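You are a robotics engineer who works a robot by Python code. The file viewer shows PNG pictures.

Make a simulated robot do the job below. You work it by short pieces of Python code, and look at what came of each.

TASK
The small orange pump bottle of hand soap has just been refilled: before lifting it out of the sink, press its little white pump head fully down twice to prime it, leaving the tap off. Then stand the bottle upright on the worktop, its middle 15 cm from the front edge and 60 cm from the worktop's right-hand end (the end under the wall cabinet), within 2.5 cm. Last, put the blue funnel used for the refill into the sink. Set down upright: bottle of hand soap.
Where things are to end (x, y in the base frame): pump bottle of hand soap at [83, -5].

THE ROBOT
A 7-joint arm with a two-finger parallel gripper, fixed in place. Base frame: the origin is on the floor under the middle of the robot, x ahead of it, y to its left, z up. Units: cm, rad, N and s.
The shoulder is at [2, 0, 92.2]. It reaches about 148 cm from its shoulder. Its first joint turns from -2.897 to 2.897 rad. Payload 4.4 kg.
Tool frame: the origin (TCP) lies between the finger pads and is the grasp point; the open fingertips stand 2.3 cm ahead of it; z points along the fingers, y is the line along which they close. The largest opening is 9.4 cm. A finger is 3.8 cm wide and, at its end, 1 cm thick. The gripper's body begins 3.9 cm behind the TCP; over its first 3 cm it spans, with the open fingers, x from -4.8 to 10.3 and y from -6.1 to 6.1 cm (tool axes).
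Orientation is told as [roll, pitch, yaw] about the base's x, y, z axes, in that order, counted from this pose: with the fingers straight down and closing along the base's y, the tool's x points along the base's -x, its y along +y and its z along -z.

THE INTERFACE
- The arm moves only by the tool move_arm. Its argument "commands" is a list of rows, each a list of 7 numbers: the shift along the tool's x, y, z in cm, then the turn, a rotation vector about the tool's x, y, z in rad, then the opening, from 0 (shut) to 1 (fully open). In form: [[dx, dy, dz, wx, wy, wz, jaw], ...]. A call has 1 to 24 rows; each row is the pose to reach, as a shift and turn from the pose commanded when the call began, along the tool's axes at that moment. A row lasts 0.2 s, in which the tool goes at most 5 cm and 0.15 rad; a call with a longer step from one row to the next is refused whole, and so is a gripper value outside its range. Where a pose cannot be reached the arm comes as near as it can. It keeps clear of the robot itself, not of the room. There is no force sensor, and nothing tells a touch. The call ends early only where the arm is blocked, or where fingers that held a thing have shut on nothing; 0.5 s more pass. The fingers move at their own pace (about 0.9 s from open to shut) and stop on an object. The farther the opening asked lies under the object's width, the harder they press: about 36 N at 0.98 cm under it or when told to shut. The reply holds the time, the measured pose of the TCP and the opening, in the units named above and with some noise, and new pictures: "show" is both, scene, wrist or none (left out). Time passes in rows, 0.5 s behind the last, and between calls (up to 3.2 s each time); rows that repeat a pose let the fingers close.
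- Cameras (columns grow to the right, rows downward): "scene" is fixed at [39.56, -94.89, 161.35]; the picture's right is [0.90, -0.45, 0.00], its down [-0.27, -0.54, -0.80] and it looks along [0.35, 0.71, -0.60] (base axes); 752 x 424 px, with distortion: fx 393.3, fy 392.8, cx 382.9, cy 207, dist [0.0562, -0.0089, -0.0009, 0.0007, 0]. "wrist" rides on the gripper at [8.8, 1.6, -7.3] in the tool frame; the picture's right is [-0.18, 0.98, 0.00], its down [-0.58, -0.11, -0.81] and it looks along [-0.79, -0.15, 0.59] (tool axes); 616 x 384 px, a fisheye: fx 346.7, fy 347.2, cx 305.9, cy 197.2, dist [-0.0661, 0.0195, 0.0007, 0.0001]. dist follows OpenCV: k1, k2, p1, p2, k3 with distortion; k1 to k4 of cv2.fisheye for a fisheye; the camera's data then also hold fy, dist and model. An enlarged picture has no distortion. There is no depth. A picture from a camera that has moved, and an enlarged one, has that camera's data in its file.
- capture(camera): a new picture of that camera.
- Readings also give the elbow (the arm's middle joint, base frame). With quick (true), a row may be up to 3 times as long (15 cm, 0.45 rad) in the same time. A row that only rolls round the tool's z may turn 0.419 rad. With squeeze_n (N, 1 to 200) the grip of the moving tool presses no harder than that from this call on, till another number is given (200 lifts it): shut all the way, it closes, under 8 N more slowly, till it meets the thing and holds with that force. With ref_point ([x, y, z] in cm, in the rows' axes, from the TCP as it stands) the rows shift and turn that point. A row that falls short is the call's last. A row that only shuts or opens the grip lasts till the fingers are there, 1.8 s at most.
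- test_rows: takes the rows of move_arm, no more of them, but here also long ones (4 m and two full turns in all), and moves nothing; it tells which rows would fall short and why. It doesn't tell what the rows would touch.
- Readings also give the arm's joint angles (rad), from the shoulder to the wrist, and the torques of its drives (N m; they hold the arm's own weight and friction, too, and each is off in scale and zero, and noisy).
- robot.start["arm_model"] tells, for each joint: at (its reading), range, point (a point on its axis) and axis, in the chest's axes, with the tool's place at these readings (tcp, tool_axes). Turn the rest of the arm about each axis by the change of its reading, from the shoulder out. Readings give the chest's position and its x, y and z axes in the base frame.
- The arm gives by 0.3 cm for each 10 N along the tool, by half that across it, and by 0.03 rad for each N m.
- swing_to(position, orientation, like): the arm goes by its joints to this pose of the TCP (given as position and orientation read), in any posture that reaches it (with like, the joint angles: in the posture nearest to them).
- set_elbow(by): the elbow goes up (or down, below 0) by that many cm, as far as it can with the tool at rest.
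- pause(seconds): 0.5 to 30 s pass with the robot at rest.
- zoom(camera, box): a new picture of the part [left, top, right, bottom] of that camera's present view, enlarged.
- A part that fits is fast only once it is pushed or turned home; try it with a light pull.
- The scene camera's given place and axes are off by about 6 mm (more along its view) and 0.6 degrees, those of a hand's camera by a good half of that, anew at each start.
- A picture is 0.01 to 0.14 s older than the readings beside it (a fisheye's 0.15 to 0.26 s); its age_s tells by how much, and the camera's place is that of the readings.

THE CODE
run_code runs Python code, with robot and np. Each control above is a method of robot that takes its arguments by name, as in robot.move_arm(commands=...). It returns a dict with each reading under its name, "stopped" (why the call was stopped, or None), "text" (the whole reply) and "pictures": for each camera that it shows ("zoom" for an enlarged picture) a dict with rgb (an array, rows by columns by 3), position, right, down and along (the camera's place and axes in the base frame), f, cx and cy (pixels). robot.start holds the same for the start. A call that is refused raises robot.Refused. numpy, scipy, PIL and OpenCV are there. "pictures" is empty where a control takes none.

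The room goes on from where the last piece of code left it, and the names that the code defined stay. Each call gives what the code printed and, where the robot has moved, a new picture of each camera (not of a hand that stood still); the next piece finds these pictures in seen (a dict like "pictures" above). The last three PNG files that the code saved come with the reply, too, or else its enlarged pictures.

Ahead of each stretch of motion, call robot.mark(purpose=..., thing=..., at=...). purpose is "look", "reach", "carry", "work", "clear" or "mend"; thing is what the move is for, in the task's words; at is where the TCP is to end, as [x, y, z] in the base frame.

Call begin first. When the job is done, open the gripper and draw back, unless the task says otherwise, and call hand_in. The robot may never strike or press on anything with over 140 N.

Request:
begin()

```text
The code runs in /workdir/runs/start0.
time_s: 0.0
position: [48.19, 65.98, 114.28]
orientation: [0.001, 0.0, 0.0]
width: 9.42
joint angles: [-0.96, 0.154, 0.227, 1.648, 0.0, 1.114, 0.96]
joint torques: [0.89, -31.63, -37.52, -34.88, 0.12, 0.04, 0.08]
elbow: [14.86, 18.15, 155.09]
chest position: [-0.06, -0.03, 92.31]
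chest axes: [[1.0, -0.0004, 0.0], [0.0004, 1.0, 0.0], [0.0, 0.0, 1.0]]
at 0 s; pictures: scene, wrist
```

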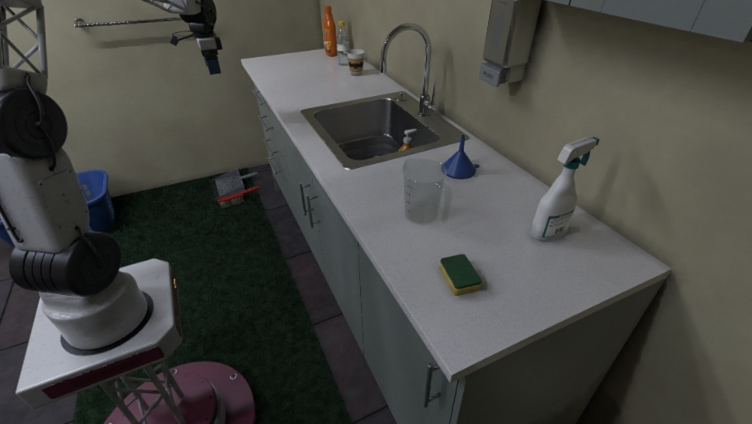

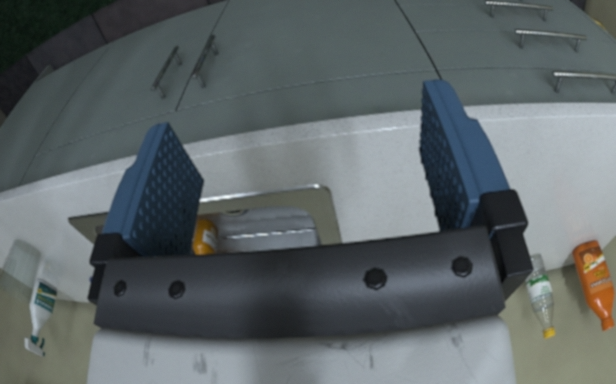

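```python
import json
s=robot.start
print(s.keys())
print(s['arm_model'])
for k,v in s['pictures'].items():
    print(k,{a:b for a,b in v.items() if a!='rgb'})
z1=robot.zoom(camera='scene',box=[290,80,500,200])
z2=robot.zoom(camera='scene',box=[375,115,440,165])
z3=robot.zoom(camera='scene',box=[390,120,500,230])
print({a:b for a,b in z1['pictures']['zoom'].items() if a!='rgb'}, z1['pictures']['zoom']['rgb'].shape)
```

```text
dict_keys(['stopped', 'text', 'time_s', 'position', 'orientation', 'width', 'joint angles', 'joint torques', 'elbow', 'chest position', 'chest axes', 'pictures', 'arm_model'])
{'at': [-0.96045, 0.15394, 0.22672, 1.64724, 0.0, 1.11335, 0.96063], 'range': [[-2.86234, 2.86234], [-1.46608, 2.05949], [-0.45379, 1.65806], [0.03491, 2.56563], [-2.86234, 2.86234], [-2.00713, 2.00713], [-3.00197, 3.00197]], 'point': [[2.0, 0.0, -22.19], [2.0, 0.0, 0.0], [4.97, 4.25, 33.4], [14.77, 18.26, 62.96], [26.28, 34.72, 58.54], [48.11, 65.92, 39.81], [48.11, 65.92, 32.81]], 'axis': [[0.0, 0.0, -1.0], [-0.8194, 0.5732, 0.0], [-0.8194, 0.5732, 0.0], [-0.8194, 0.5732, 0.0], [0.5143, 0.7353, -0.4413], [-0.8194, 0.5732, 0.0], [0.0002, 0.0003, -1.0]], 'slides': [False, False, False, False, False, False, False], 'tcp': [48.11, 65.92, 22.11], 'tool_axes': [[-1.0, 0.0002, -0.0002], [0.0002, 1.0, 0.0003], [0.0002, 0.0003, -1.0]]}
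scene {'position': array([ 39.56, -94.89, 161.35]), 'right': array([ 0.8953, -0.4454,  0.    ]), 'down': array([-0.269 , -0.5408, -0.797 ]), 'along': array([ 0.3549,  0.7136, -0.604 ]), 'f': 393.3, 'cx': 382.9, 'cy': 207.0, 'fy': 392.8, 'dist': array([ 0.0562, -0.0089, -0.0009,  0.0007,  0.    ]), 'model': 'radial', 'age_s': 0.027}
wrist {'position': array([ 39.43,  67.48, 121.57]), 'right': array([0.1851, 0.9827, 0.    ]), 'down': array([ 0.5813, -0.1096,  0.8062]), 'along': array([ 0.7923, -0.1492, -0.5916]), 'f': 346.7, 'cx': 305.9, 'cy': 197.2, 'fy': 347.2, 'dist': array([-0.0661,  0.0195,  0.0007,  0.0001]), 'model': 'fisheye', 'age_s': 0.203}
{'position': array([ 39.56, -94.89, 161.35]), 'right': array([ 0.8953, -0.4454,  0.    ]), 'down': array([-0.269 , -0.5408, -0.797 ]), 'along': array([ 0.3549,  0.7136, -0.604 ]), 'f': 1385.4, 'cx': 333.9, 'cy': 444.9, 'age_s': 0.027} (421, 752, 3)
at 0 s; pictures: 002_zoom.png, 003_zoom.png, 004_zoom.png
```

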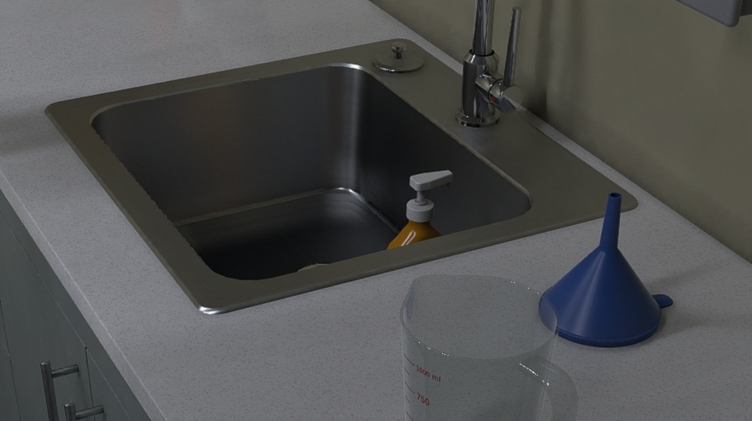

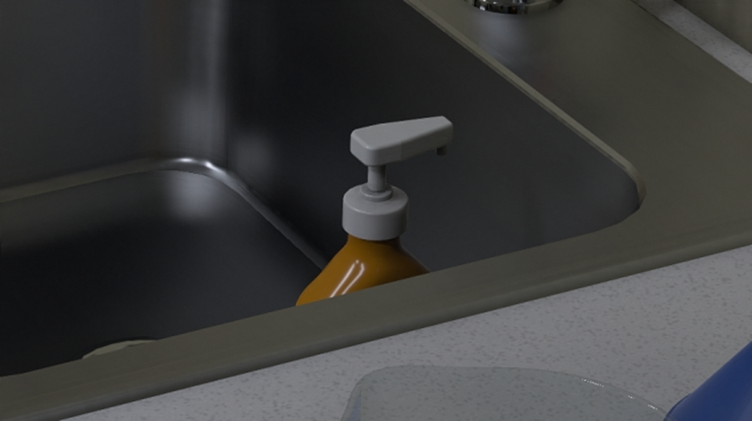

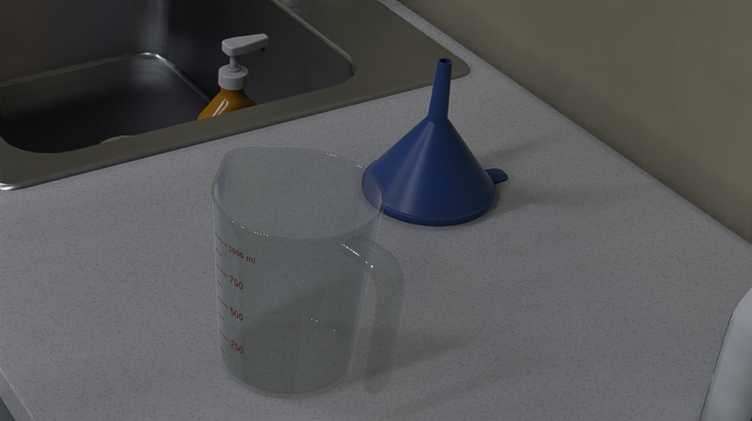

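```python
import cv2
from PIL import Image
from scipy.spatial.transform import Rotation as Rot
def ray(p,u,v):
    fy=p.get('fy',p['f'])
    K=np.array([[p['f'],0,p['cx']],[0,fy,p['cy']],[0,0,1.]])
    pt=np.array([[[u,v]]],float)
    m=p.get('model')
    if m=='fisheye': x,y=cv2.fisheye.undistortPoints(pt,K,np.array(p['dist'],float))[0,0]
    elif m: x,y=cv2.undistortPoints(pt,K,np.array(p['dist'],float))[0,0]
    else: x,y=(u-p['cx'])/p['f'],(v-p['cy'])/fy
    d=x*np.array(p['right'])+y*np.array(p['down'])+np.array(p['along'])
    return np.array(p['position'],float),d/np.linalg.norm(d)
def onz(p,u,v,z):
    o,d=ray(p,u,v); return o+d*(z-o[2])/d[2]
def proj(p,P):
    P=np.atleast_2d(np.array(P,float))-p['position']
    c=np.stack([P@p['right'],P@p['down'],P@p['along']],1)
    fy=p.get('fy',p['f'])
    K=np.array([[p['f'],0,p['cx']],[0,fy,p['cy']],[0,0,1.]])
    m=p.get('model')
    if m=='fisheye': return cv2.fisheye.projectPoints(c[None],np.zeros(3),np.zeros(3),K,np.array(p['dist'],float))[0][0]
    return cv2.projectPoints(c,np.zeros(3),np.zeros(3),K,np.array(p['dist'],float) if m else None)[0][:,0]
def tri(*rs):
    A=np.zeros((3,3));b=np.zeros(3)
    for o,d in rs:
        M=np.eye(3)-np.outer(d,d);A+=M;b+=M@o
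    P=np.linalg.solve(A,b)
    return P,[round(float(np.linalg.norm(np.cross(P-o,d))),2) for o,d in rs]
np.set_printoptions(precision=2,suppress=True)
S0=s['pictures']['scene'];W0=s['pictures']['wrist']
Z1,Z2,Z3=[z['pictures']['zoom'] for z in (z1,z2,z3)]
def zoom(c,box): return robot.zoom(camera=c,box=box)['pictures']['zoom']
WZ1=zoom('wrist',[180,165,360,275])
WZ2=zoom('wrist',[0,170,160,370])
Z4=zoom('scene',[420,230,700,400])
```

```text
at 0 s; pictures: 005_zoom.png, 006_zoom.png, 007_zoom.png
```

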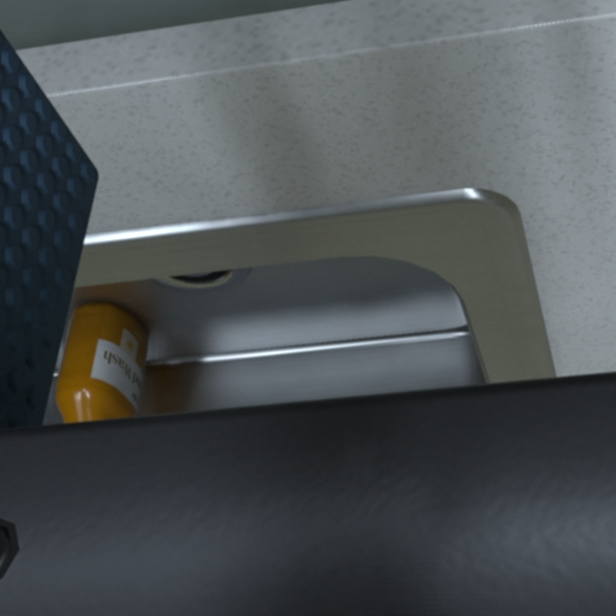

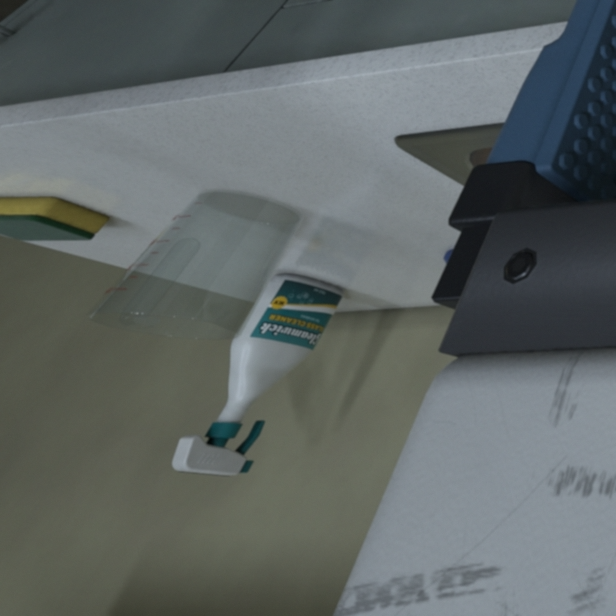

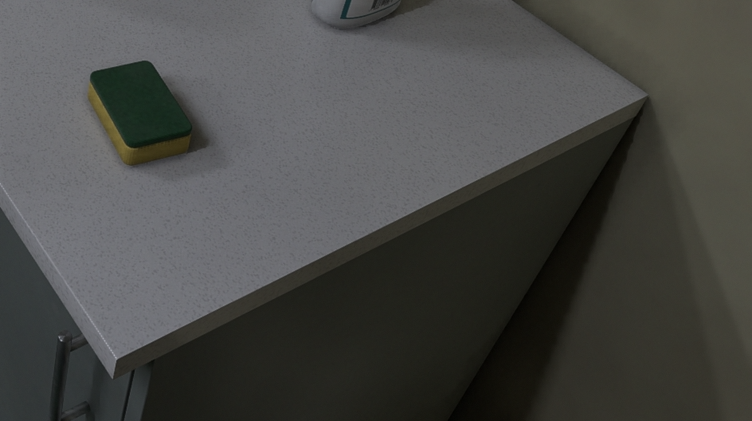

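```python
print('sink FL',tri(ray(Z1,46,107),ray(WZ1,506,194)))
print('sink FR',tri(ray(Z1,205,313),ray(WZ2,396,139)))
for z in (85,88,90,92):
    print(z,'corner',onz(Z4,117,360,z),onz(Z4,648,96,z),'edge',onz(Z4,0,183,z),onz(S0,241,60,z),'w',onz(WZ1,52,95,z),onz(WZ1,610,16,z),onz(WZ2,5,127,z))
```

```text
sink FL (array([78.73, 63.42, 91.64]), [0.69, 0.69])
sink FR (array([78.33, 10.94, 91.79]), [0.34, 0.34])
85 corner [ 71.66 -61.88  85.  ] [139.48 -62.18  85.  ] edge [ 71.87 -41.55  85.  ] [ 72.91 168.91  85.  ] w [74.48 42.21 85.  ] [74.32 68.69 85.  ] [ 75.37 -45.83  85.  ]
88 corner [ 70.4  -63.18  88.  ] [135.55 -63.46  88.  ] edge [ 70.6  -43.65  88.  ] [ 71.6  158.54  88.  ] w [71.6  44.29 88.  ] [71.46 68.59 88.  ] [ 72.42 -36.53  88.  ]
90 corner [ 69.56 -64.04  90.  ] [132.93 -64.32  90.  ] edge [ 69.76 -45.04  90.  ] [ 70.73 151.63  90.  ] w [69.69 45.67 90.  ] [69.55 68.52 90.  ] [ 70.45 -30.34  90.  ]
92 corner [ 68.72 -64.91  92.  ] [130.32 -65.18  92.  ] edge [ 68.91 -46.44  92.  ] [ 69.85 144.72  92.  ] w [67.77 47.05 92.  ] [67.64 68.46 92.  ] [ 68.49 -24.14  92.  ]
at 0 s; pictures: none, as the robot has not moved
```

```python
def tri_xy(r1,r2):
    (o1,d1),(o2,d2)=r1,r2
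    t=np.linalg.solve(np.array([d1[:2],-d2[:2]]).T,(o2-o1)[:2])
    return o1+t[0]*d1,o2+t[1]*d2
def onvert(p,u,v,xy):
    o,d=ray(p,u,v); t=((np.array(xy)-o[:2])@d[:2])/(d[:2]@d[:2]); return o+t*d
print('bottle',tri_xy(ray(Z2,376,180),ray(WZ1,97,400)),tri_xy(ray(Z2,376,180),ray(WZ1,110,328)))
zt=91.8
print('basin rim',[onz(Z1,*q,zt) for q in [(92,122),(215,275),(350,65),(530,205),(420,244),(150,198),(450,136),(220,85)]])
print('funnel',[onz(Z3,*q,zt) for q in [(362,185),(495,190),(430,226),(507,177)]])
print('jug',[onz(Z3,*q,zt) for q in [(222,355),(352,355),(285,398)]])
print('tap base',onz(Z1,477,118,zt), 'plug',onz(Z1,397,62,zt))
print('target px',proj(S0,[83,-5,zt]),proj(Z3,[83,-5,zt]))
Z5=zoom('scene',[340,0,560,130])
```

```text
bottle (array([111.09,  27.08,  89.47]), array([111.09,  27.08,  81.03])) (array([111.03,  26.99,  89.53]), array([111.03,  26.99,  74.53]))
basin rim [array([83.01, 57.67, 91.8 ]), array([82.29, 17.51, 91.8 ]), array([118.79,  59.7 ,  91.8 ]), array([118.4 ,  16.18,  91.8 ]), array([103.57,  13.95,  91.8 ]), array([82.32, 35.96, 91.8 ]), array([119.49,  35.12,  91.8 ]), array([101.09,  61.17,  91.8 ])]
funnel [array([107.47,  -2.25,  91.8 ]), array([117.42,  -8.13,  91.8 ]), array([108.98, -10.35,  91.8 ]), array([119.7 ,  -6.83,  91.8 ])]
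jug [array([ 84.72, -18.  ,  91.8 ]), array([ 93.45, -22.34,  91.8 ]), array([ 86.35, -24.45,  91.8 ])]
tap base [124.98  38.08  91.8 ] plug [124.75  57.86  91.8 ]
target px [[379.2  191.27]] [[125.22 272.03]]
at 0 s; pictures: 008_zoom.png
```

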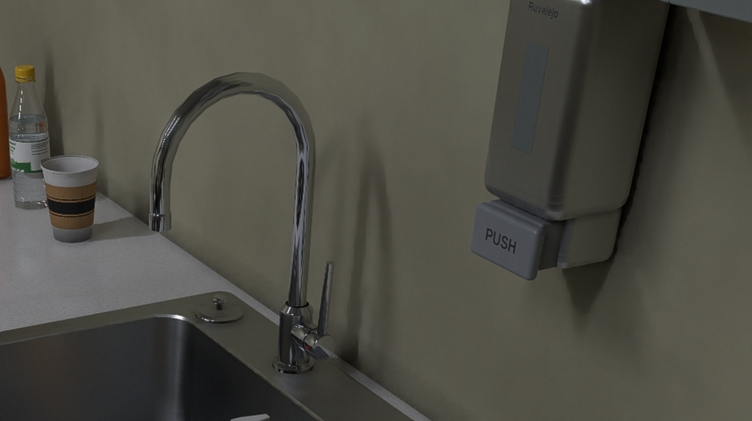

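```python
def onplane(p,u,v,ax,val):
    o,d=ray(p,u,v); return o+d*(val-o[ax])/d[ax]
B=[111.05,27.0]
for n,q in dict(headtop=(375,134),headbot=(375,158),stembase=(376,189),collartop=(376,198),collarbot=(375,227),neck=(374,243)).items(): print(n,onvert(Z2,*q,B))
print('head',[onz(Z2,*q,92.3) for q in [(351,131),(370,149),(444,116),(452,125),(400,143),(380,124)]])
print('collar w',np.linalg.norm(onvert(Z2,343,210,B)-onvert(Z2,408,210,B)))
print('tap',[onplane(Z5,*q,1,38) for q in [(160,230),(158,170),(240,73),(308,150),(329,263)]])
print('disp wall side',[onplane(Z5,*q,0,130.3) for q in [(610,258),(625,205),(667,5)]])
o=onplane(Z5,610,258,0,130.3)
print('disp front',[onplane(Z5,*q,1,o[1]) for q in [(530,280),(545,222),(555,215),(595,5)]])
print('cab',[onplane(S0,*q,0,130.3) for q in [(545,1),(752,40)]],[onplane(S0,*q,0,97) for q in [(545,1),(752,40)]])
F=[112.4,-5.2]
print('funnel',[onvert(Z3,*q,F) for q in [(445,61),(437,118),(429,188)]])
Z6=zoom('scene',[430,125,490,185])
Z7=zoom('scene',[150,0,260,90])
Z8=zoom('scene',[480,0,752,153])
```

```text
headtop [110.93  27.07  91.88]
headbot [110.97  27.05  90.65]
stembase [111.06  27.    89.05]
collartop [111.07  26.99  88.58]
collarbot [111.08  26.98  87.06]
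neck [111.07  26.99  86.21]
head [array([109.65,  27.09,  92.3 ]), array([109.54,  25.1 ,  92.3 ]), array([114.29,  26.53,  92.3 ]), array([114.15,  25.55,  92.3 ]), array([111.07,  25.01,  92.3 ]), array([111.21,  27.13,  92.3 ])]
collar w 3.0660353176018615
tap [array([105.77,  38.  , 112.09]), array([105.52,  38.  , 118.79]), array([115.58,  38.  , 127.85]), array([125.08,  38.  , 118.56]), array([129.28,  38.  , 104.52])]
disp wall side [array([130.3 ,  -6.83, 119.18]), array([130.3 ,  -7.27, 124.17]), array([130.3 ,  -7.17, 140.52])]
disp front [array([121.03,  -6.83, 118.62]), array([121.57,  -6.83, 123.78]), array([122.59,  -6.83, 124.25]), array([122.75,  -6.83, 141.06])]
cab [array([130.3 ,  -8.57, 140.5 ]), array([130.3 , -56.59, 141.17])] [array([ 97.  , -40.25, 148.15]), array([ 97.  , -70.64, 148.58])]
funnel [array([112.39,  -5.19, 104.05]), array([112.37,  -5.18,  98.71]), array([112.47,  -5.26,  91.78])]
at 0 s; pictures: 009_zoom.png, 010_zoom.png, 011_zoom.png
```

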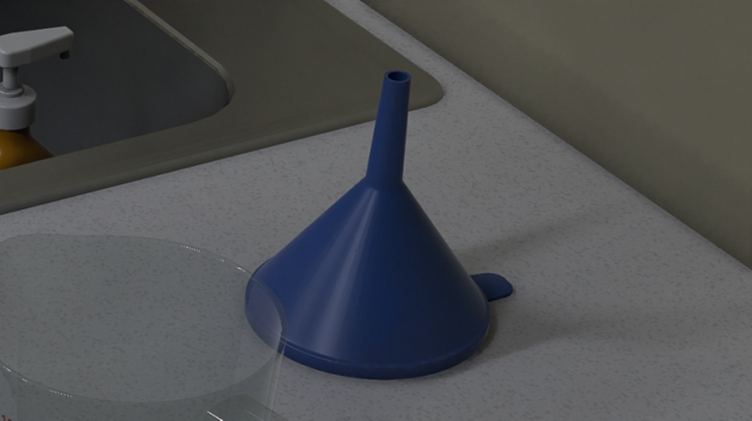

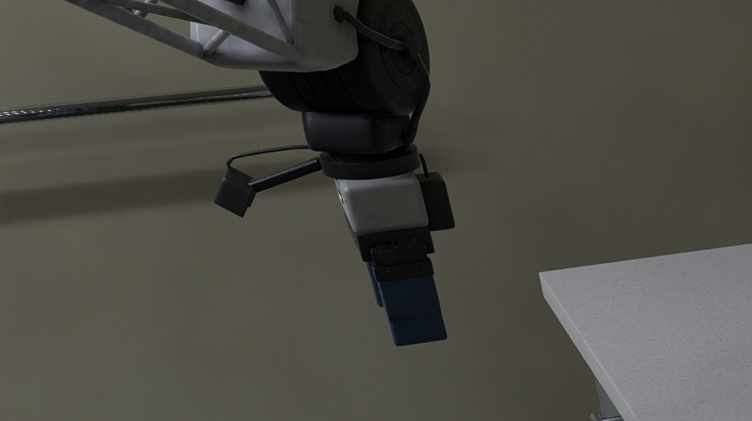

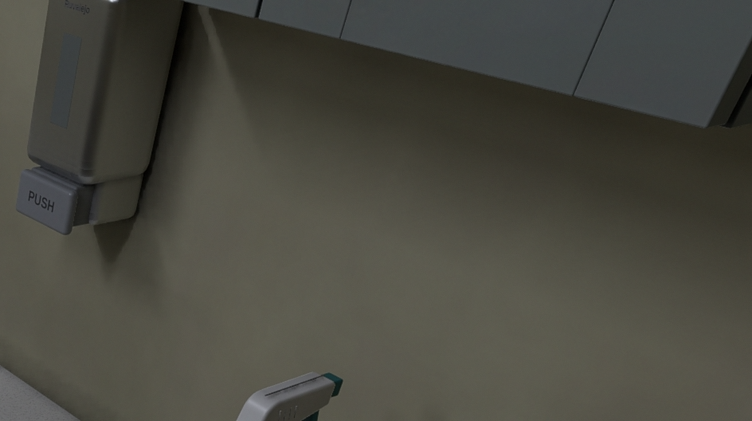

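```python
R0=np.diag([-1.,1,-1])
def RR(r=0,p=0,y=0): return Rot.from_euler('xyz',[r,p,y]).as_matrix()@R0
cmd=dict(p=np.array([48.15,65.95,114.33]),R=RR(),j=1.0)
def torows(poses):
    rows=[]
    for p,R,j in poses:
        rows.append([*map(float,cmd['R'].T@(np.array(p)-cmd['p'])),*map(float,Rot.from_matrix(cmd['R'].T@R).as_rotvec()),float(j)])
    return rows
def path(ctrl,R=None,j=None,n=None,vmax=4.6,jwin=(0,1),rwin=(0,1),p0=None,Ra=None,j0=None):
    p0=cmd['p'] if p0 is None else np.array(p0,float); Ra=cmd['R'] if Ra is None else Ra; j0=cmd['j'] if j0 is None else j0
    R=Ra if R is None else R; j=j0 if j is None else j
    C=np.array([p0]+[np.array(c,float) for c in ctrl])
    from scipy.special import comb
    t=np.linspace(0,1,400);k=len(C)-1
    P=sum(comb(k,i)*(t**i*(1-t)**(k-i))[:,None]*C[i] for i in range(k+1))
    L=np.r_[0,np.cumsum(np.linalg.norm(np.diff(P,axis=0),axis=1))]
    rv=Rot.from_matrix(Ra.T@R).as_rotvec()
    def prof(n):
        u=(np.arange(n)+.5)/n; a=min(.5,3.0/n)
        v=np.sin(np.pi/2*np.clip(np.minimum(u,1-u)/a,0,1)); return np.cumsum(v)/v.sum()
    if n is None:
        n=2
        while np.diff(np.r_[0,prof(n)]).max()*max(L[-1]/vmax,np.linalg.norm(rv)/(rwin[1]-rwin[0])*1.5/0.14)>1: n+=1
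    out=[]
    for f in prof(n):
        p=np.array([np.interp(f*L[-1],L,P[:,i]) for i in range(3)]) if L[-1]>1e-6 else p0
        fr=np.clip((f-rwin[0])/(rwin[1]-rwin[0]),0,1);fr=fr*fr*(3-2*fr)
        fj=np.clip((f-jwin[0])/(jwin[1]-jwin[0]),0,1)
        out.append((p,Ra@Rot.from_rotvec(rv*fr).as_matrix(),j0+(j-j0)*fj))
    return out
log=[]
def go(poses,**kw):
    r=robot.move_arm(commands=torows(poses),**kw)
    cmd.update(p=np.array(poses[-1][0],float),R=poses[-1][1],j=poses[-1][2])
    print('n',len(poses),'cmd',cmd['p'],'stopped',r['stopped']);print(r['text']);log.append((dict(cmd),r))
    return r
def test(poses): print(len(poses),robot.test_rows(commands=torows(poses))['text'])
def overlay(p,pts,name,scale=1):
    im=np.ascontiguousarray(p['rgb']).copy()
    if scale!=1: im=cv2.resize(im,None,fx=scale,fy=scale,interpolation=cv2.INTER_CUBIC)
    for u,v in proj(p,pts): cv2.circle(im,(int(round((u+.5)*scale-.5)),int(round((v+.5)*scale-.5))),1,(255,0,0),-1)
    Image.fromarray(im).save(name)
w=np.array([48.11,65.92,132.1]);a=np.array([-0.8194,0.5732,0]);f=np.array([0.5732,0.8194,0])
pts=[w+a*k+6*(np.cos(t)*f+np.sin(t)*np.array([0,0,1])) for k in(-6,6) for t in np.linspace(0,6.28,40)]
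pts+=[cmd['p']+[x,y,-2.3] for x in(-1.9,0,1.9) for y in(-5.7,-4.7,4.7,5.7)]
Zb=dict(Z7);Zb['rgb']=np.clip(Z7['rgb']*2.2,0,255).astype(np.uint8)
overlay(Zb,pts,'o.png')
print('cab corner',onplane(Z8,715,127,1,-65))
P1=path([[62,40,113],[78,25,106],[104,26.8,101]],j=0,jwin=(.3,.9))
test(P1)
```

```text
cab corner [109.25 -65.   145.5 ]
19 every row is in reach
at 0 s; pictures: scene, wrist, o.png
```

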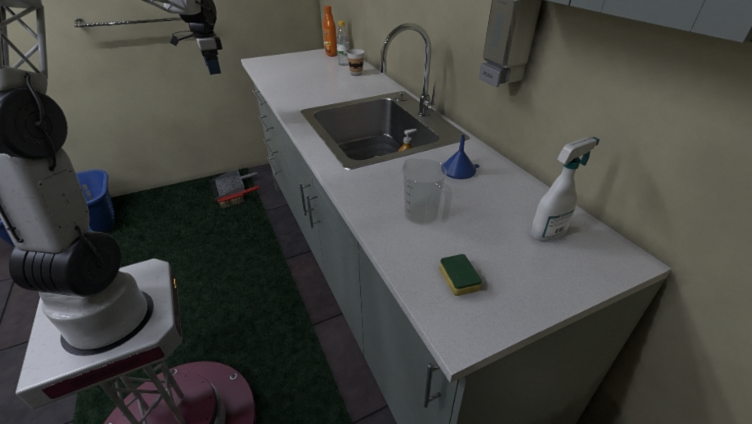

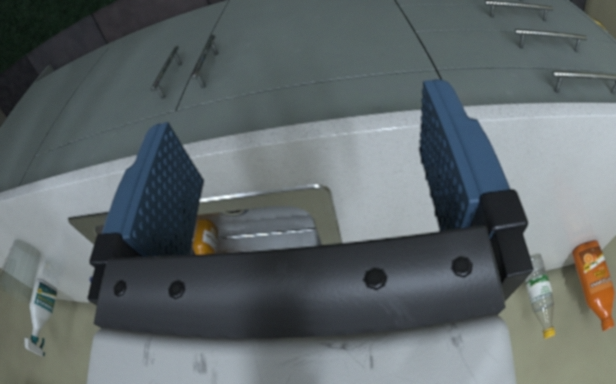

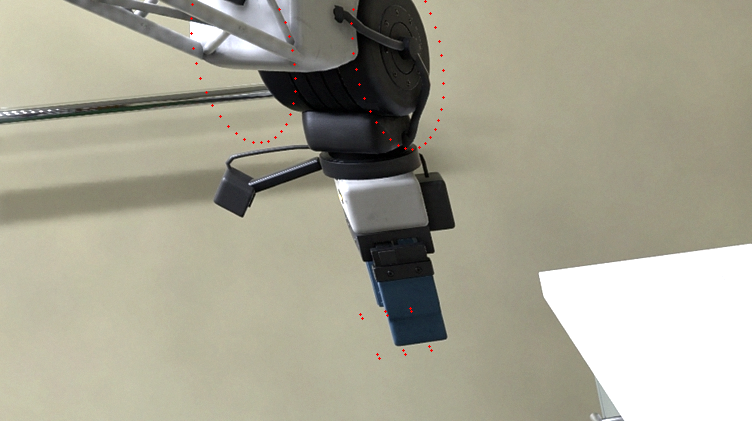

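```python
robot.mark(purpose='reach',thing='white pump head of the hand soap bottle',at=[110.5,27,96])
P1=path([[62,40,113],[78,25,106],[105,26.8,100]],j=0,jwin=(.3,.9))
r1=go(P1,show='both')
W1=robot.capture(camera='wrist')['pictures']['wrist']
u,v=proj(W1,[110.5,27,89])[0];print(u,v)
WZ3=zoom('wrist',[int(u-80),max(0,int(v-80)),int(u+80),max(0,int(v-80))+160])
Z9=zoom('scene',[360,95,450,160])
```

```text
n 19 cmd [105.   26.8 100. ] stopped None
time_s: 4.3
position: [105.03, 26.7, 99.94]
orientation: [-0.003, -0.001, 0.005]
width: 0.0
joint angles: [-0.255, 0.614, 0.208, 1.176, -0.005, 1.141, 0.255]
joint torques: [-0.56, -51.38, -46.34, -34.75, 0.11, 0.09, 0.13]
elbow: [48.08, 12.27, 139.12]
joints allow a turn about the tool's z of: [2.618, -3.142]
chest position: [-0.06, -0.03, 92.31]
chest axes: [[1.0, -0.0001, 0.0], [0.0001, 1.0, 0.0], [0.0, 0.0, 1.0]]
326.9767713267494 103.39337217128173
at 4 s; pictures: scene, wrist, 016_zoom.png, 017_zoom.png
```

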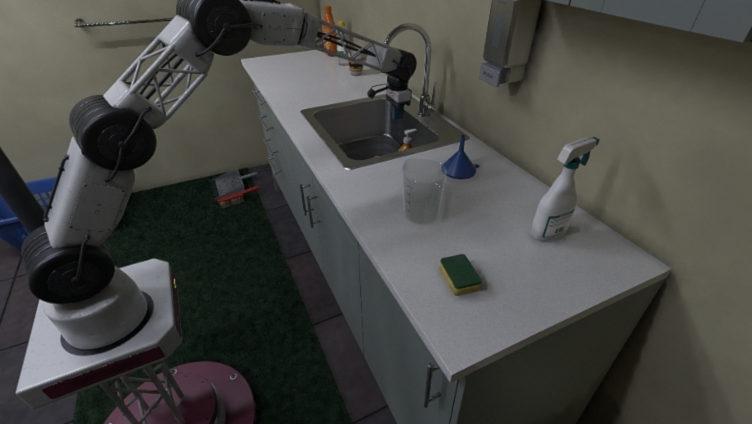

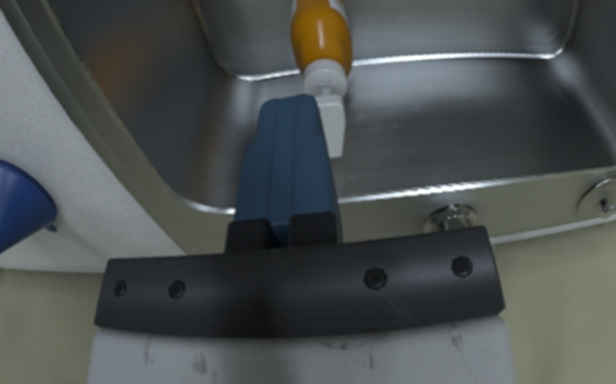

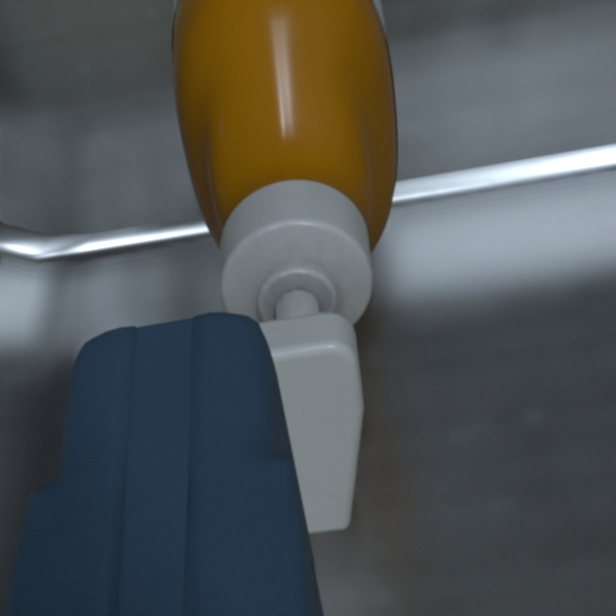

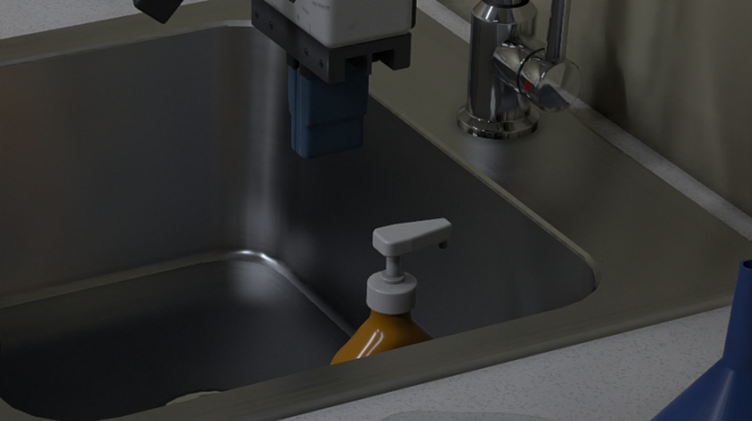

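```python
tip=np.array([105.02,26.75,97.67])
print(proj(Z9,[tip+[-1.9,-1,0],tip+[1.9,-1,0],tip+[-1.9,1,0],tip+[0,-1,0]]), Z9['f'])
print(proj(WZ3,[tip+[-1.9,-1,0],tip+[-1.9,0,0],tip+[-1.9,1,0]]), WZ3['f'])
from scipy.optimize import least_squares
def corr(p,x):
    q=dict(p);Rm=Rot.from_rotvec(x[:3]).as_matrix()
    for k in('right','down','along'): q[k]=Rm@p[k]
    q['position']=p['position']+x[3:6];return q
obs=[(Z9,tip+[0,-1,0],(333,152.5)),(Z7,np.array([48.15,65.95-5.7,112.03]),(421,342.5))]
def res(x):
    r=list(x[:3]/0.007)+list(x[3:6]/0.5)
    for p,P,uv in obs: r+=list((proj(corr(p,x),P)[0]-uv)/p['f']*155/0.12)
    zt=x[6]
    a=onz(corr(Z4,x),117,360,zt);b=onz(corr(Z4,x),648,96,zt);c=onz(corr(S0,x),241,60,zt)
    r+=[(a[1]-b[1])/.2,(a[0]-c[0])/.6,(a[0]-68)/.4,(a[1]+65)/.4]
    e=onz(WZ1,610,16,zt);r+=[(e[0]-a[0])/.5]
    return r
sol=least_squares(res,np.r_[np.zeros(6),91.8]);X=sol.x;print(np.degrees(X[:3]),X[3:],np.array(res(X)))
C=lambda p:corr(p,X)
print('collar top centre',tri(ray(C(Z2),376,198),ray(WZ3,297,283)))
print('head back-left top',tri(ray(C(Z2),353,131),ray(WZ3,345,348)))
print('nozzle tip left top',tri(ray(C(Z2),444,116),ray(WZ3,349,527)))
o,d1=ray(WZ3,221,283);_,d2=ray(WZ3,373,283);ang=np.arccos(d1@d2)
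_,d=ray(WZ3,297,283);print('by size',o+d*(3.05/2)/np.sin(ang/2))
```

```text
[[287.8  175.99]
 [345.95 163.36]
 [271.92 162.63]
 [317.01 169.64]] 2559.7
[[108.38 328.61]
 [205.25 313.79]
 [304.7  298.57]] 1139.5
[-0.17  0.24  0.3 ] [-0.32 -0.36 -0.06 91.4 ] [-0.43  0.6   0.75 -0.63 -0.72 -0.12  0.59  0.28 -0.56 -0.02  0.29  0.37
  0.22 -0.46  0.24]
collar top centre (array([109.99,  27.05,  87.7 ]), [0.02, 0.02])
head back-left top (array([109.11,  27.91,  90.99]), [0.02, 0.02])
nozzle tip left top (array([113.78,  27.53,  90.9 ]), [0.01, 0.01])
by size [110.17  27.04  87.48]
at 4 s; pictures: none, as the robot has not moved
```

```python
print(W1['position'],WZ3['position'],WZ3['right'],WZ3['along'])
# nominal camera in tool frame
Rs=RR(*s['orientation']); 
camT=dict(position=Rs.T@(W0['position']-np.array(s['position'])),right=Rs.T@W0['right'],down=Rs.T@W0['down'],along=Rs.T@W0['along'])
print(camT)
def wcam(p,pos,R,x=np.zeros(6)):
    c=corr(camT,x);q=dict(p)
    for k in('right','down','along'): q[k]=R@c[k]
    q['position']=np.array(pos)+R@c['position'];return q
WZ4=zoom('wrist',[200,80,380,260])
T=lambda p,x=np.zeros(6):wcam(p,[0,0,0],np.eye(3),x)
pts=[[1.9,y,z] for y in(-1,0,1) for z in np.linspace(-3,2.3,12)]
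overlay(T(WZ4),pts,'a.png')
pts=[[x,y,z] for y in(-4.7,4.7) for z in np.linspace(-3,2.3,12) for x in(-1.9,1.9)]
overlay(T(W0),pts,'b.png',2)
```

```text
[ 96.16  28.32 107.2 ] [ 96.16  28.32 107.2 ] [ 0.18  0.98 -0.  ] [ 0.79 -0.15 -0.59]
{'position': array([ 8.76,  1.51, -7.29]), 'right': array([-0.19,  0.98,  0.  ]), 'down': array([-0.58, -0.11, -0.81]), 'along': array([-0.79, -0.15,  0.59])}
at 4 s; pictures: a.png, b.png
```

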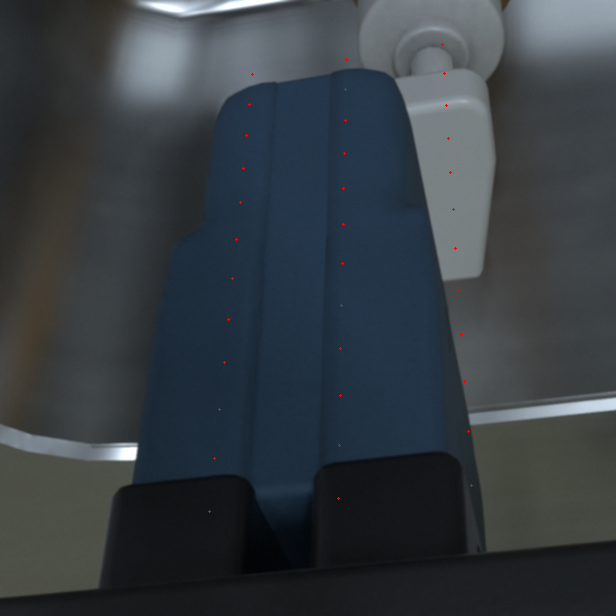

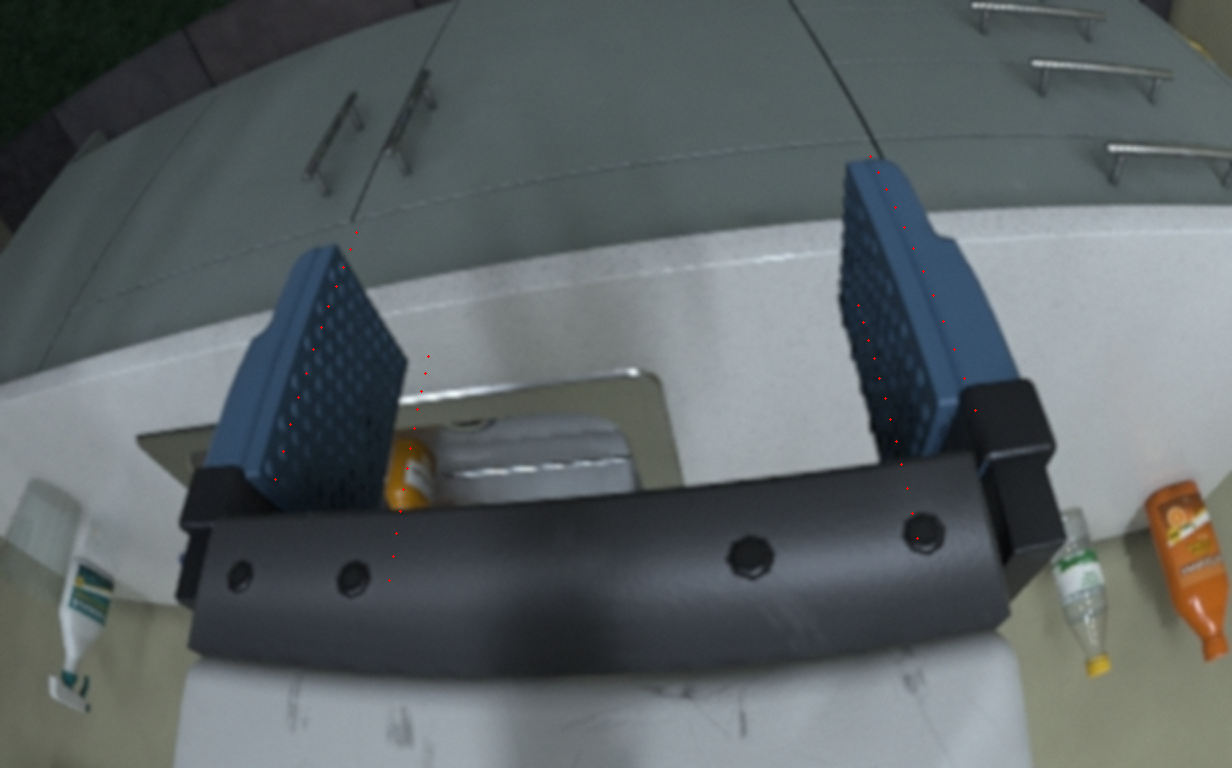

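```python
camT['position']=np.array([8.8,1.57,-7.3])
pose0=(np.array([48.15,65.95,114.33]),RR());pose1=(np.array([105.01,26.77,99.97]),RR(-.002,-.001,.003))
def rel(p,P,uv,sig): return list((proj(p,P)[0]-uv)/sig)
def linres(p,A,Bq,uv,sig):
    a,b=proj(p,[A,Bq]);n=np.array([-(b-a)[1],(b-a)[0]]);n/=np.linalg.norm(n);return [(np.array(uv)-a)@n/sig]
def res2(x):
    xs=x[:7];xw=x[7:13];r=res(xs)
    r+=list(xw[:3]/0.005)+list(xw[3:]/0.3)
    r+=linres(T(WZ4,xw),[1.9,0,2.3],[1.9,0,-3],(303,80),2)+linres(T(WZ4,xw),[1.9,0,2.3],[1.9,0,-3],(286,460),2)
    r+=linres(T(WZ4,xw),[1.8,-1,2.25],[1.8,1,2.25],(303,78),8)
    for P,uv in [([1.8,-4.7,2.25],(336,245)),([-1.8,-4.7,2.25],(408,360)),([1.8,4.7,2.25],(848,163)),([-1.8,4.7,2.25],(839,300))]:
        r+=rel(T(W0,xw),P,np.array(uv)/2-.25,2)
    ct,hb,nt,fl,fr=x[13:16],x[16:19],x[19:22],x[22:25],x[25:28]
    w1=wcam(WZ3,*pose1,xw)
    for P,a,b in[(ct,(376,198),(297,283)),(hb,(353,131),(345,348)),(nt,(444,116),(349,527))]:
        r+=rel(corr(Z2,xs),P,a,2)+rel(w1,P,b,5)
    r+=rel(corr(Z1,xs),fl,(46,107),3)+rel(wcam(WZ1,*pose0,xw),fl,(506,194),10)
    r+=rel(corr(Z1,xs),fr,(205,313),3)+rel(wcam(WZ2,*pose0,xw),fr,(396,139),6)
    r+=[(fl[2]-xs[6]-.15)/.1,(fr[2]-xs[6]-.15)/.1]
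    return r
x0=np.r_[X,np.zeros(6),110,27,87.7,109,28,91,113.8,27.5,91,78.7,63,91.6,78.3,11,91.6]
sol=least_squares(res2,x0);x=sol.x;X=x[:7];XW=x[7:13]
print(np.degrees(X[:3]),X[3:],np.degrees(XW[:3]),XW[3:]);print(x[13:].reshape(-1,3));print(np.array(res2(x)))
B=x[13:15]
for n,q in dict(headtop=(376,135),stembase=(376,189),collartop=(376,198),collarbot=(375,227)).items(): print(n,onvert(C(Z2),*q,B))
```

```text
[-0.17  0.19  0.29] [-0.37 -0.41 -0.06 91.11] [-0.26  0.02  0.1 ] [-0.07  0.34  0.04]
[[110.29  27.48  87.47]
 [109.41  28.34  90.78]
 [114.1   27.94  90.7 ]
 [ 77.94  63.74  91.26]
 [ 77.72  11.18  91.25]]
[-0.42  0.48  0.73 -0.74 -0.81 -0.11  0.27  0.65 -0.6   0.02  0.21  0.33
  0.57 -0.23  0.52 -0.89  0.08  0.36 -0.25  1.13  0.14  0.31 -0.26  0.06
  0.36 -0.44  0.11 -0.11 -0.08 -0.15  0.14  1.15 -0.01  0.01  0.    0.02
  0.12 -0.11 -0.01 -0.15  0.11 -0.14 -0.03 -0.2   0.08 -0.06 -0.02 -0.17
  0.15 -0.42 -0.4  -0.34  0.02 -0.11]
headtop [110.17  27.55  90.74]
stembase [110.26  27.5   87.94]
collartop [110.27  27.49  87.47]
collarbot [110.28  27.49  85.93]
at 4 s; pictures: none, as the robot has not moved
```

```python
robot.mark(purpose='reach',thing='white pump head of the hand soap bottle',at=[109.9,27.45,94.1])
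r2=go(path([[109.9,27.45,98],[109.9,27.45,94.1]],n=5))
ZB=[378,105,441,160]
Z10=zoom('scene',ZB)
WZ5=zoom('wrist',[200,0,380,180])
```

```text
n 5 cmd [109.9   27.45  94.1 ] stopped None
time_s: 5.8
position: [110.0, 27.43, 94.17]
orientation: [-0.003, -0.001, 0.005]
width: 0.0
joint angles: [-0.25, 0.731, 0.199, 1.072, -0.005, 1.138, 0.248]
joint torques: [0.1, -54.99, -48.55, -35.02, 0.05, 0.15, 0.24]
elbow: [53.12, 12.67, 133.52]
joints allow a turn about the tool's z of: [2.618, -3.142]
chest position: [-0.06, -0.03, 92.31]
chest axes: [[1.0, 0.0, 0.0], [0.0, 1.0, 0.0], [0.0, 0.0, 1.0]]
at 6 s; pictures: scene, wrist, 021_zoom.png, 022_zoom.png
```

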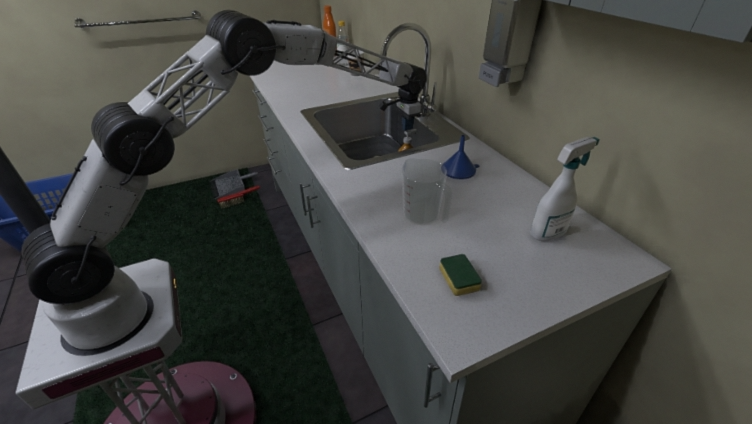

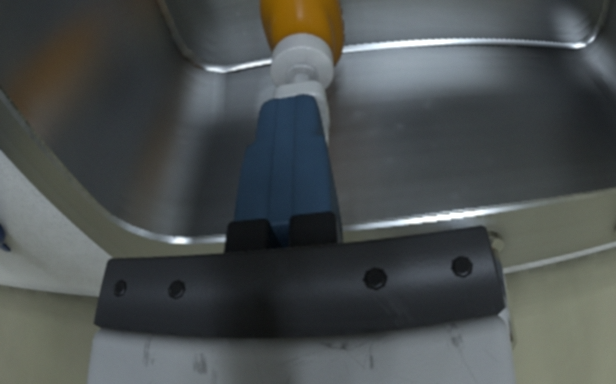

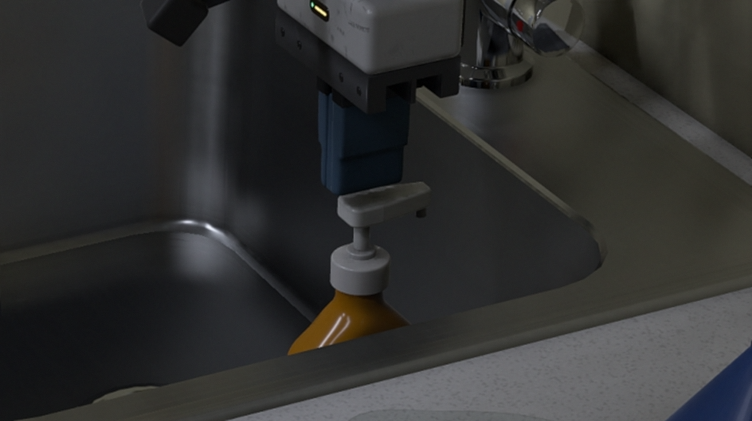

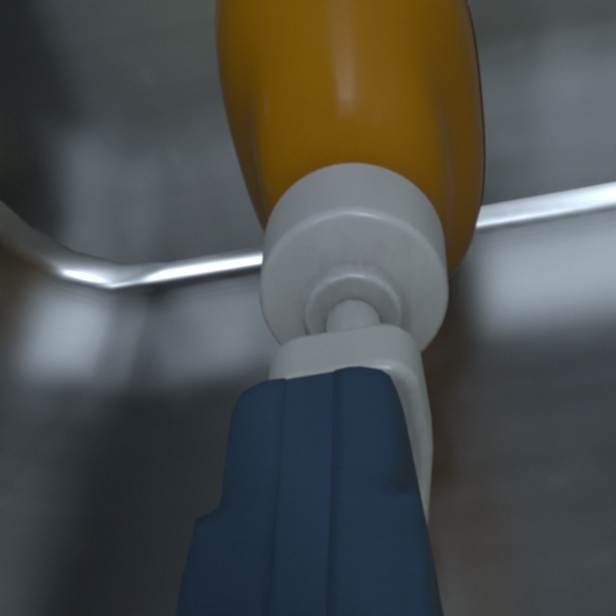

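```python
pose2=(np.array([109.95,27.44,94.13]),RR(-.002,-.001,.003))
w2=wcam(WZ5,*pose2,XW);w1=wcam(WZ3,*pose1,XW)
print(proj(w2,[110.29,27.48,87.47]))
print(tri(ray(w2,354,286),ray(w1,297,283),ray(C(Z2),376,198)))
print(proj(C(Z10),[pose2[0]+[-1.8,-1,-2.3],pose2[0]+[1.8,-1,-2.3]]))
am=s['arm_model']
def fk(q):
    Rm=np.eye(3);t=np.zeros(3);ps=[];ax=[]
    for i in range(7):
        a=np.array(am['axis'][i]);p=np.array(am['point'][i]);ps.append(Rm@p+t);ax.append(Rm@a)
        Ri=Rot.from_rotvec(a/np.linalg.norm(a)*(q[i]-am['at'][i])).as_matrix()
        t=t+Rm@(p-Ri@p);Rm=Rm@Ri
    off=np.array([0,0,92.2]);return np.array(ps)+off,np.array(ax),Rm@am['tcp']+t+off
def fz(r,rref):
    ps,ax,tcp=fk(r['joint angles']);J=np.cross(ax,tcp-ps)[:,2]/100
    d=np.array(r['joint torques'])-rref['joint torques'];return -d[1:4]/J[1:4]
print(fk(r2['joint angles'])[2])
```

```text
[[353.3  310.06]]
(array([110.18,  27.51,  87.42]), [0.23, 0.12, 0.11])
[[336.84 196.3 ]
 [398.8  182.11]]
[109.91  27.46  94.31]
at 6 s; pictures: none, as the robot has not moved
```

```python
robot.mark(purpose='work',thing='white pump head of the hand soap bottle (first press)',at=[109.8,27.5,90.7])
r3=go(path([[109.8,27.5,93.4],[109.8,27.5,90.7]],n=6))
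print('force',fz(r3,r2))
Z11=zoom('scene',ZB)
WZ6=zoom('wrist',[200,0,380,180])
```

```text
n 6 cmd [109.8  27.5  90.7] stopped None
time_s: 7.1
position: [109.84, 27.57, 91.97]
orientation: [-0.004, -0.004, 0.004]
width: 0.0
joint angles: [-0.25, 0.738, 0.213, 1.079, -0.005, 1.108, 0.25]
joint torques: [1.34, -36.65, -29.22, -20.24, 0.03, -0.31, 0.31]
elbow: [53.38, 13.02, 133.14]
joints allow a turn about the tool's z of: [2.618, -3.142]
chest position: [-0.08, -0.03, 92.31]
chest axes: [[1.0, 0.0, 0.0002], [0.0, 1.0, 0.0001], [-0.0002, -0.0001, 1.0]]
force [16.48 21.84 25.41]
at 7 s; pictures: scene, wrist, 025_zoom.png, 026_zoom.png
```

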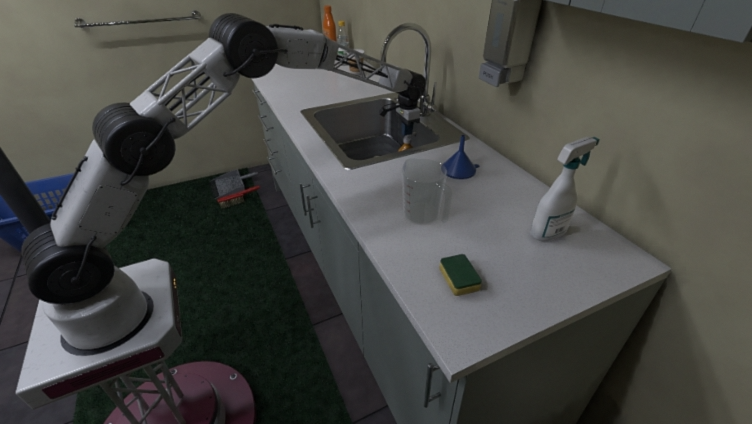

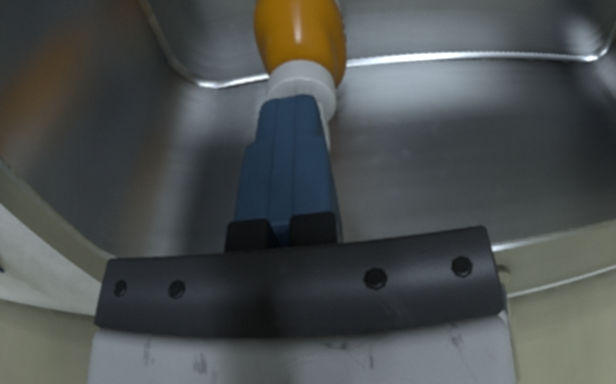

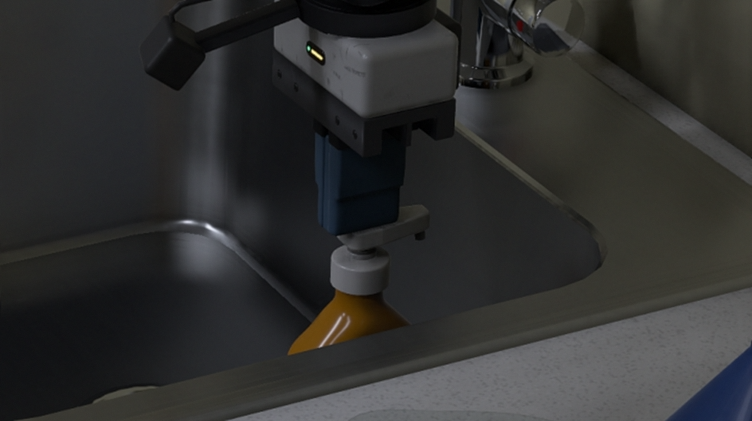

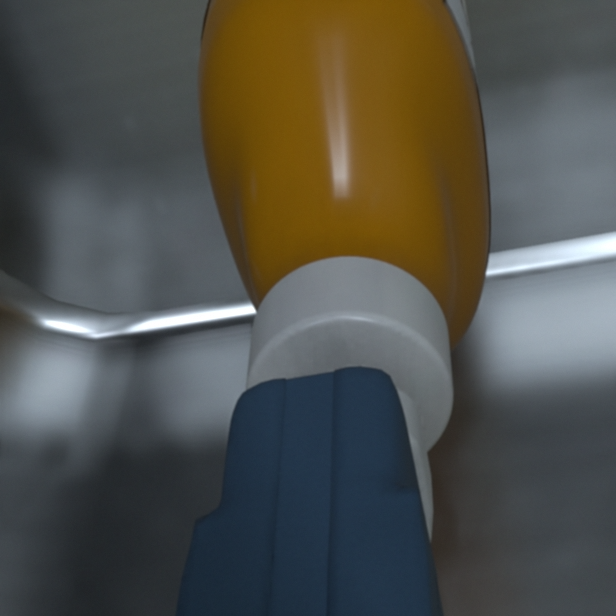

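```python
def crop(p,b,k=4,g=2.0):
    im=p['rgb'][b[1]:b[3],b[0]:b[2]];return cv2.resize(np.clip(im*g,0,255).astype(np.uint8),None,fx=k,fy=k,interpolation=cv2.INTER_CUBIC)
Z11b=zoom('scene',ZB)
bb=[310,160,450,310]
Image.fromarray(np.hstack([crop(Z10,bb),crop(Z11b,bb)])).save('c.png')
print(proj(C(Z10),[[113.7,27.4,90],[113.7,27.4,89]]))
r=robot.capture(camera='scene');print(r['text'])
```

```text
[[420.86 199.42]
 [419.93 216.93]]
taken
at 8 s; pictures: c.png
```

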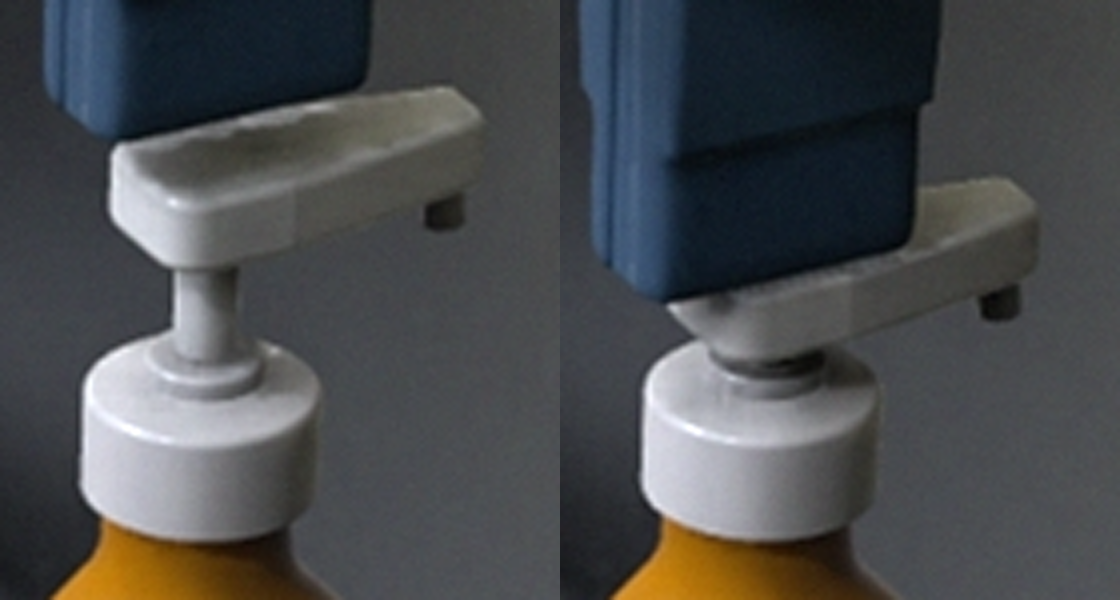

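```python
robot.mark(purpose='work',thing='white pump head of the hand soap bottle (first press)',at=[109.8,27.5,90.0])
r4=go(path([[109.8,27.5,90.0]],n=2),show='none')
print('force',fz(r4,r2))
Z12=zoom('scene',ZB)
Image.fromarray(np.hstack([crop(Z11b,bb),crop(Z12,bb)])).save('c.png')
```

```text
n 2 cmd [109.8  27.5  90. ] stopped None
time_s: 8.5
position: [109.83, 27.55, 91.96]
orientation: [-0.002, -0.007, 0.005]
width: 0.0
joint angles: [-0.25, 0.738, 0.213, 1.08, -0.003, 1.103, 0.248]
joint torques: [1.08, -24.83, -17.38, -8.47, 0.07, -0.34, 0.24]
elbow: [53.55, 13.04, 133.05]
joints allow a turn about the tool's z of: [2.618, -3.142]
chest position: [-0.09, -0.04, 92.31]
chest axes: [[1.0, 0.0, 0.0003], [0.0, 1.0, 0.0001], [-0.0003, -0.0001, 1.0]]
force [27.09 35.19 45.6 ]
at 9 s; pictures: scene, wrist, c.png
```

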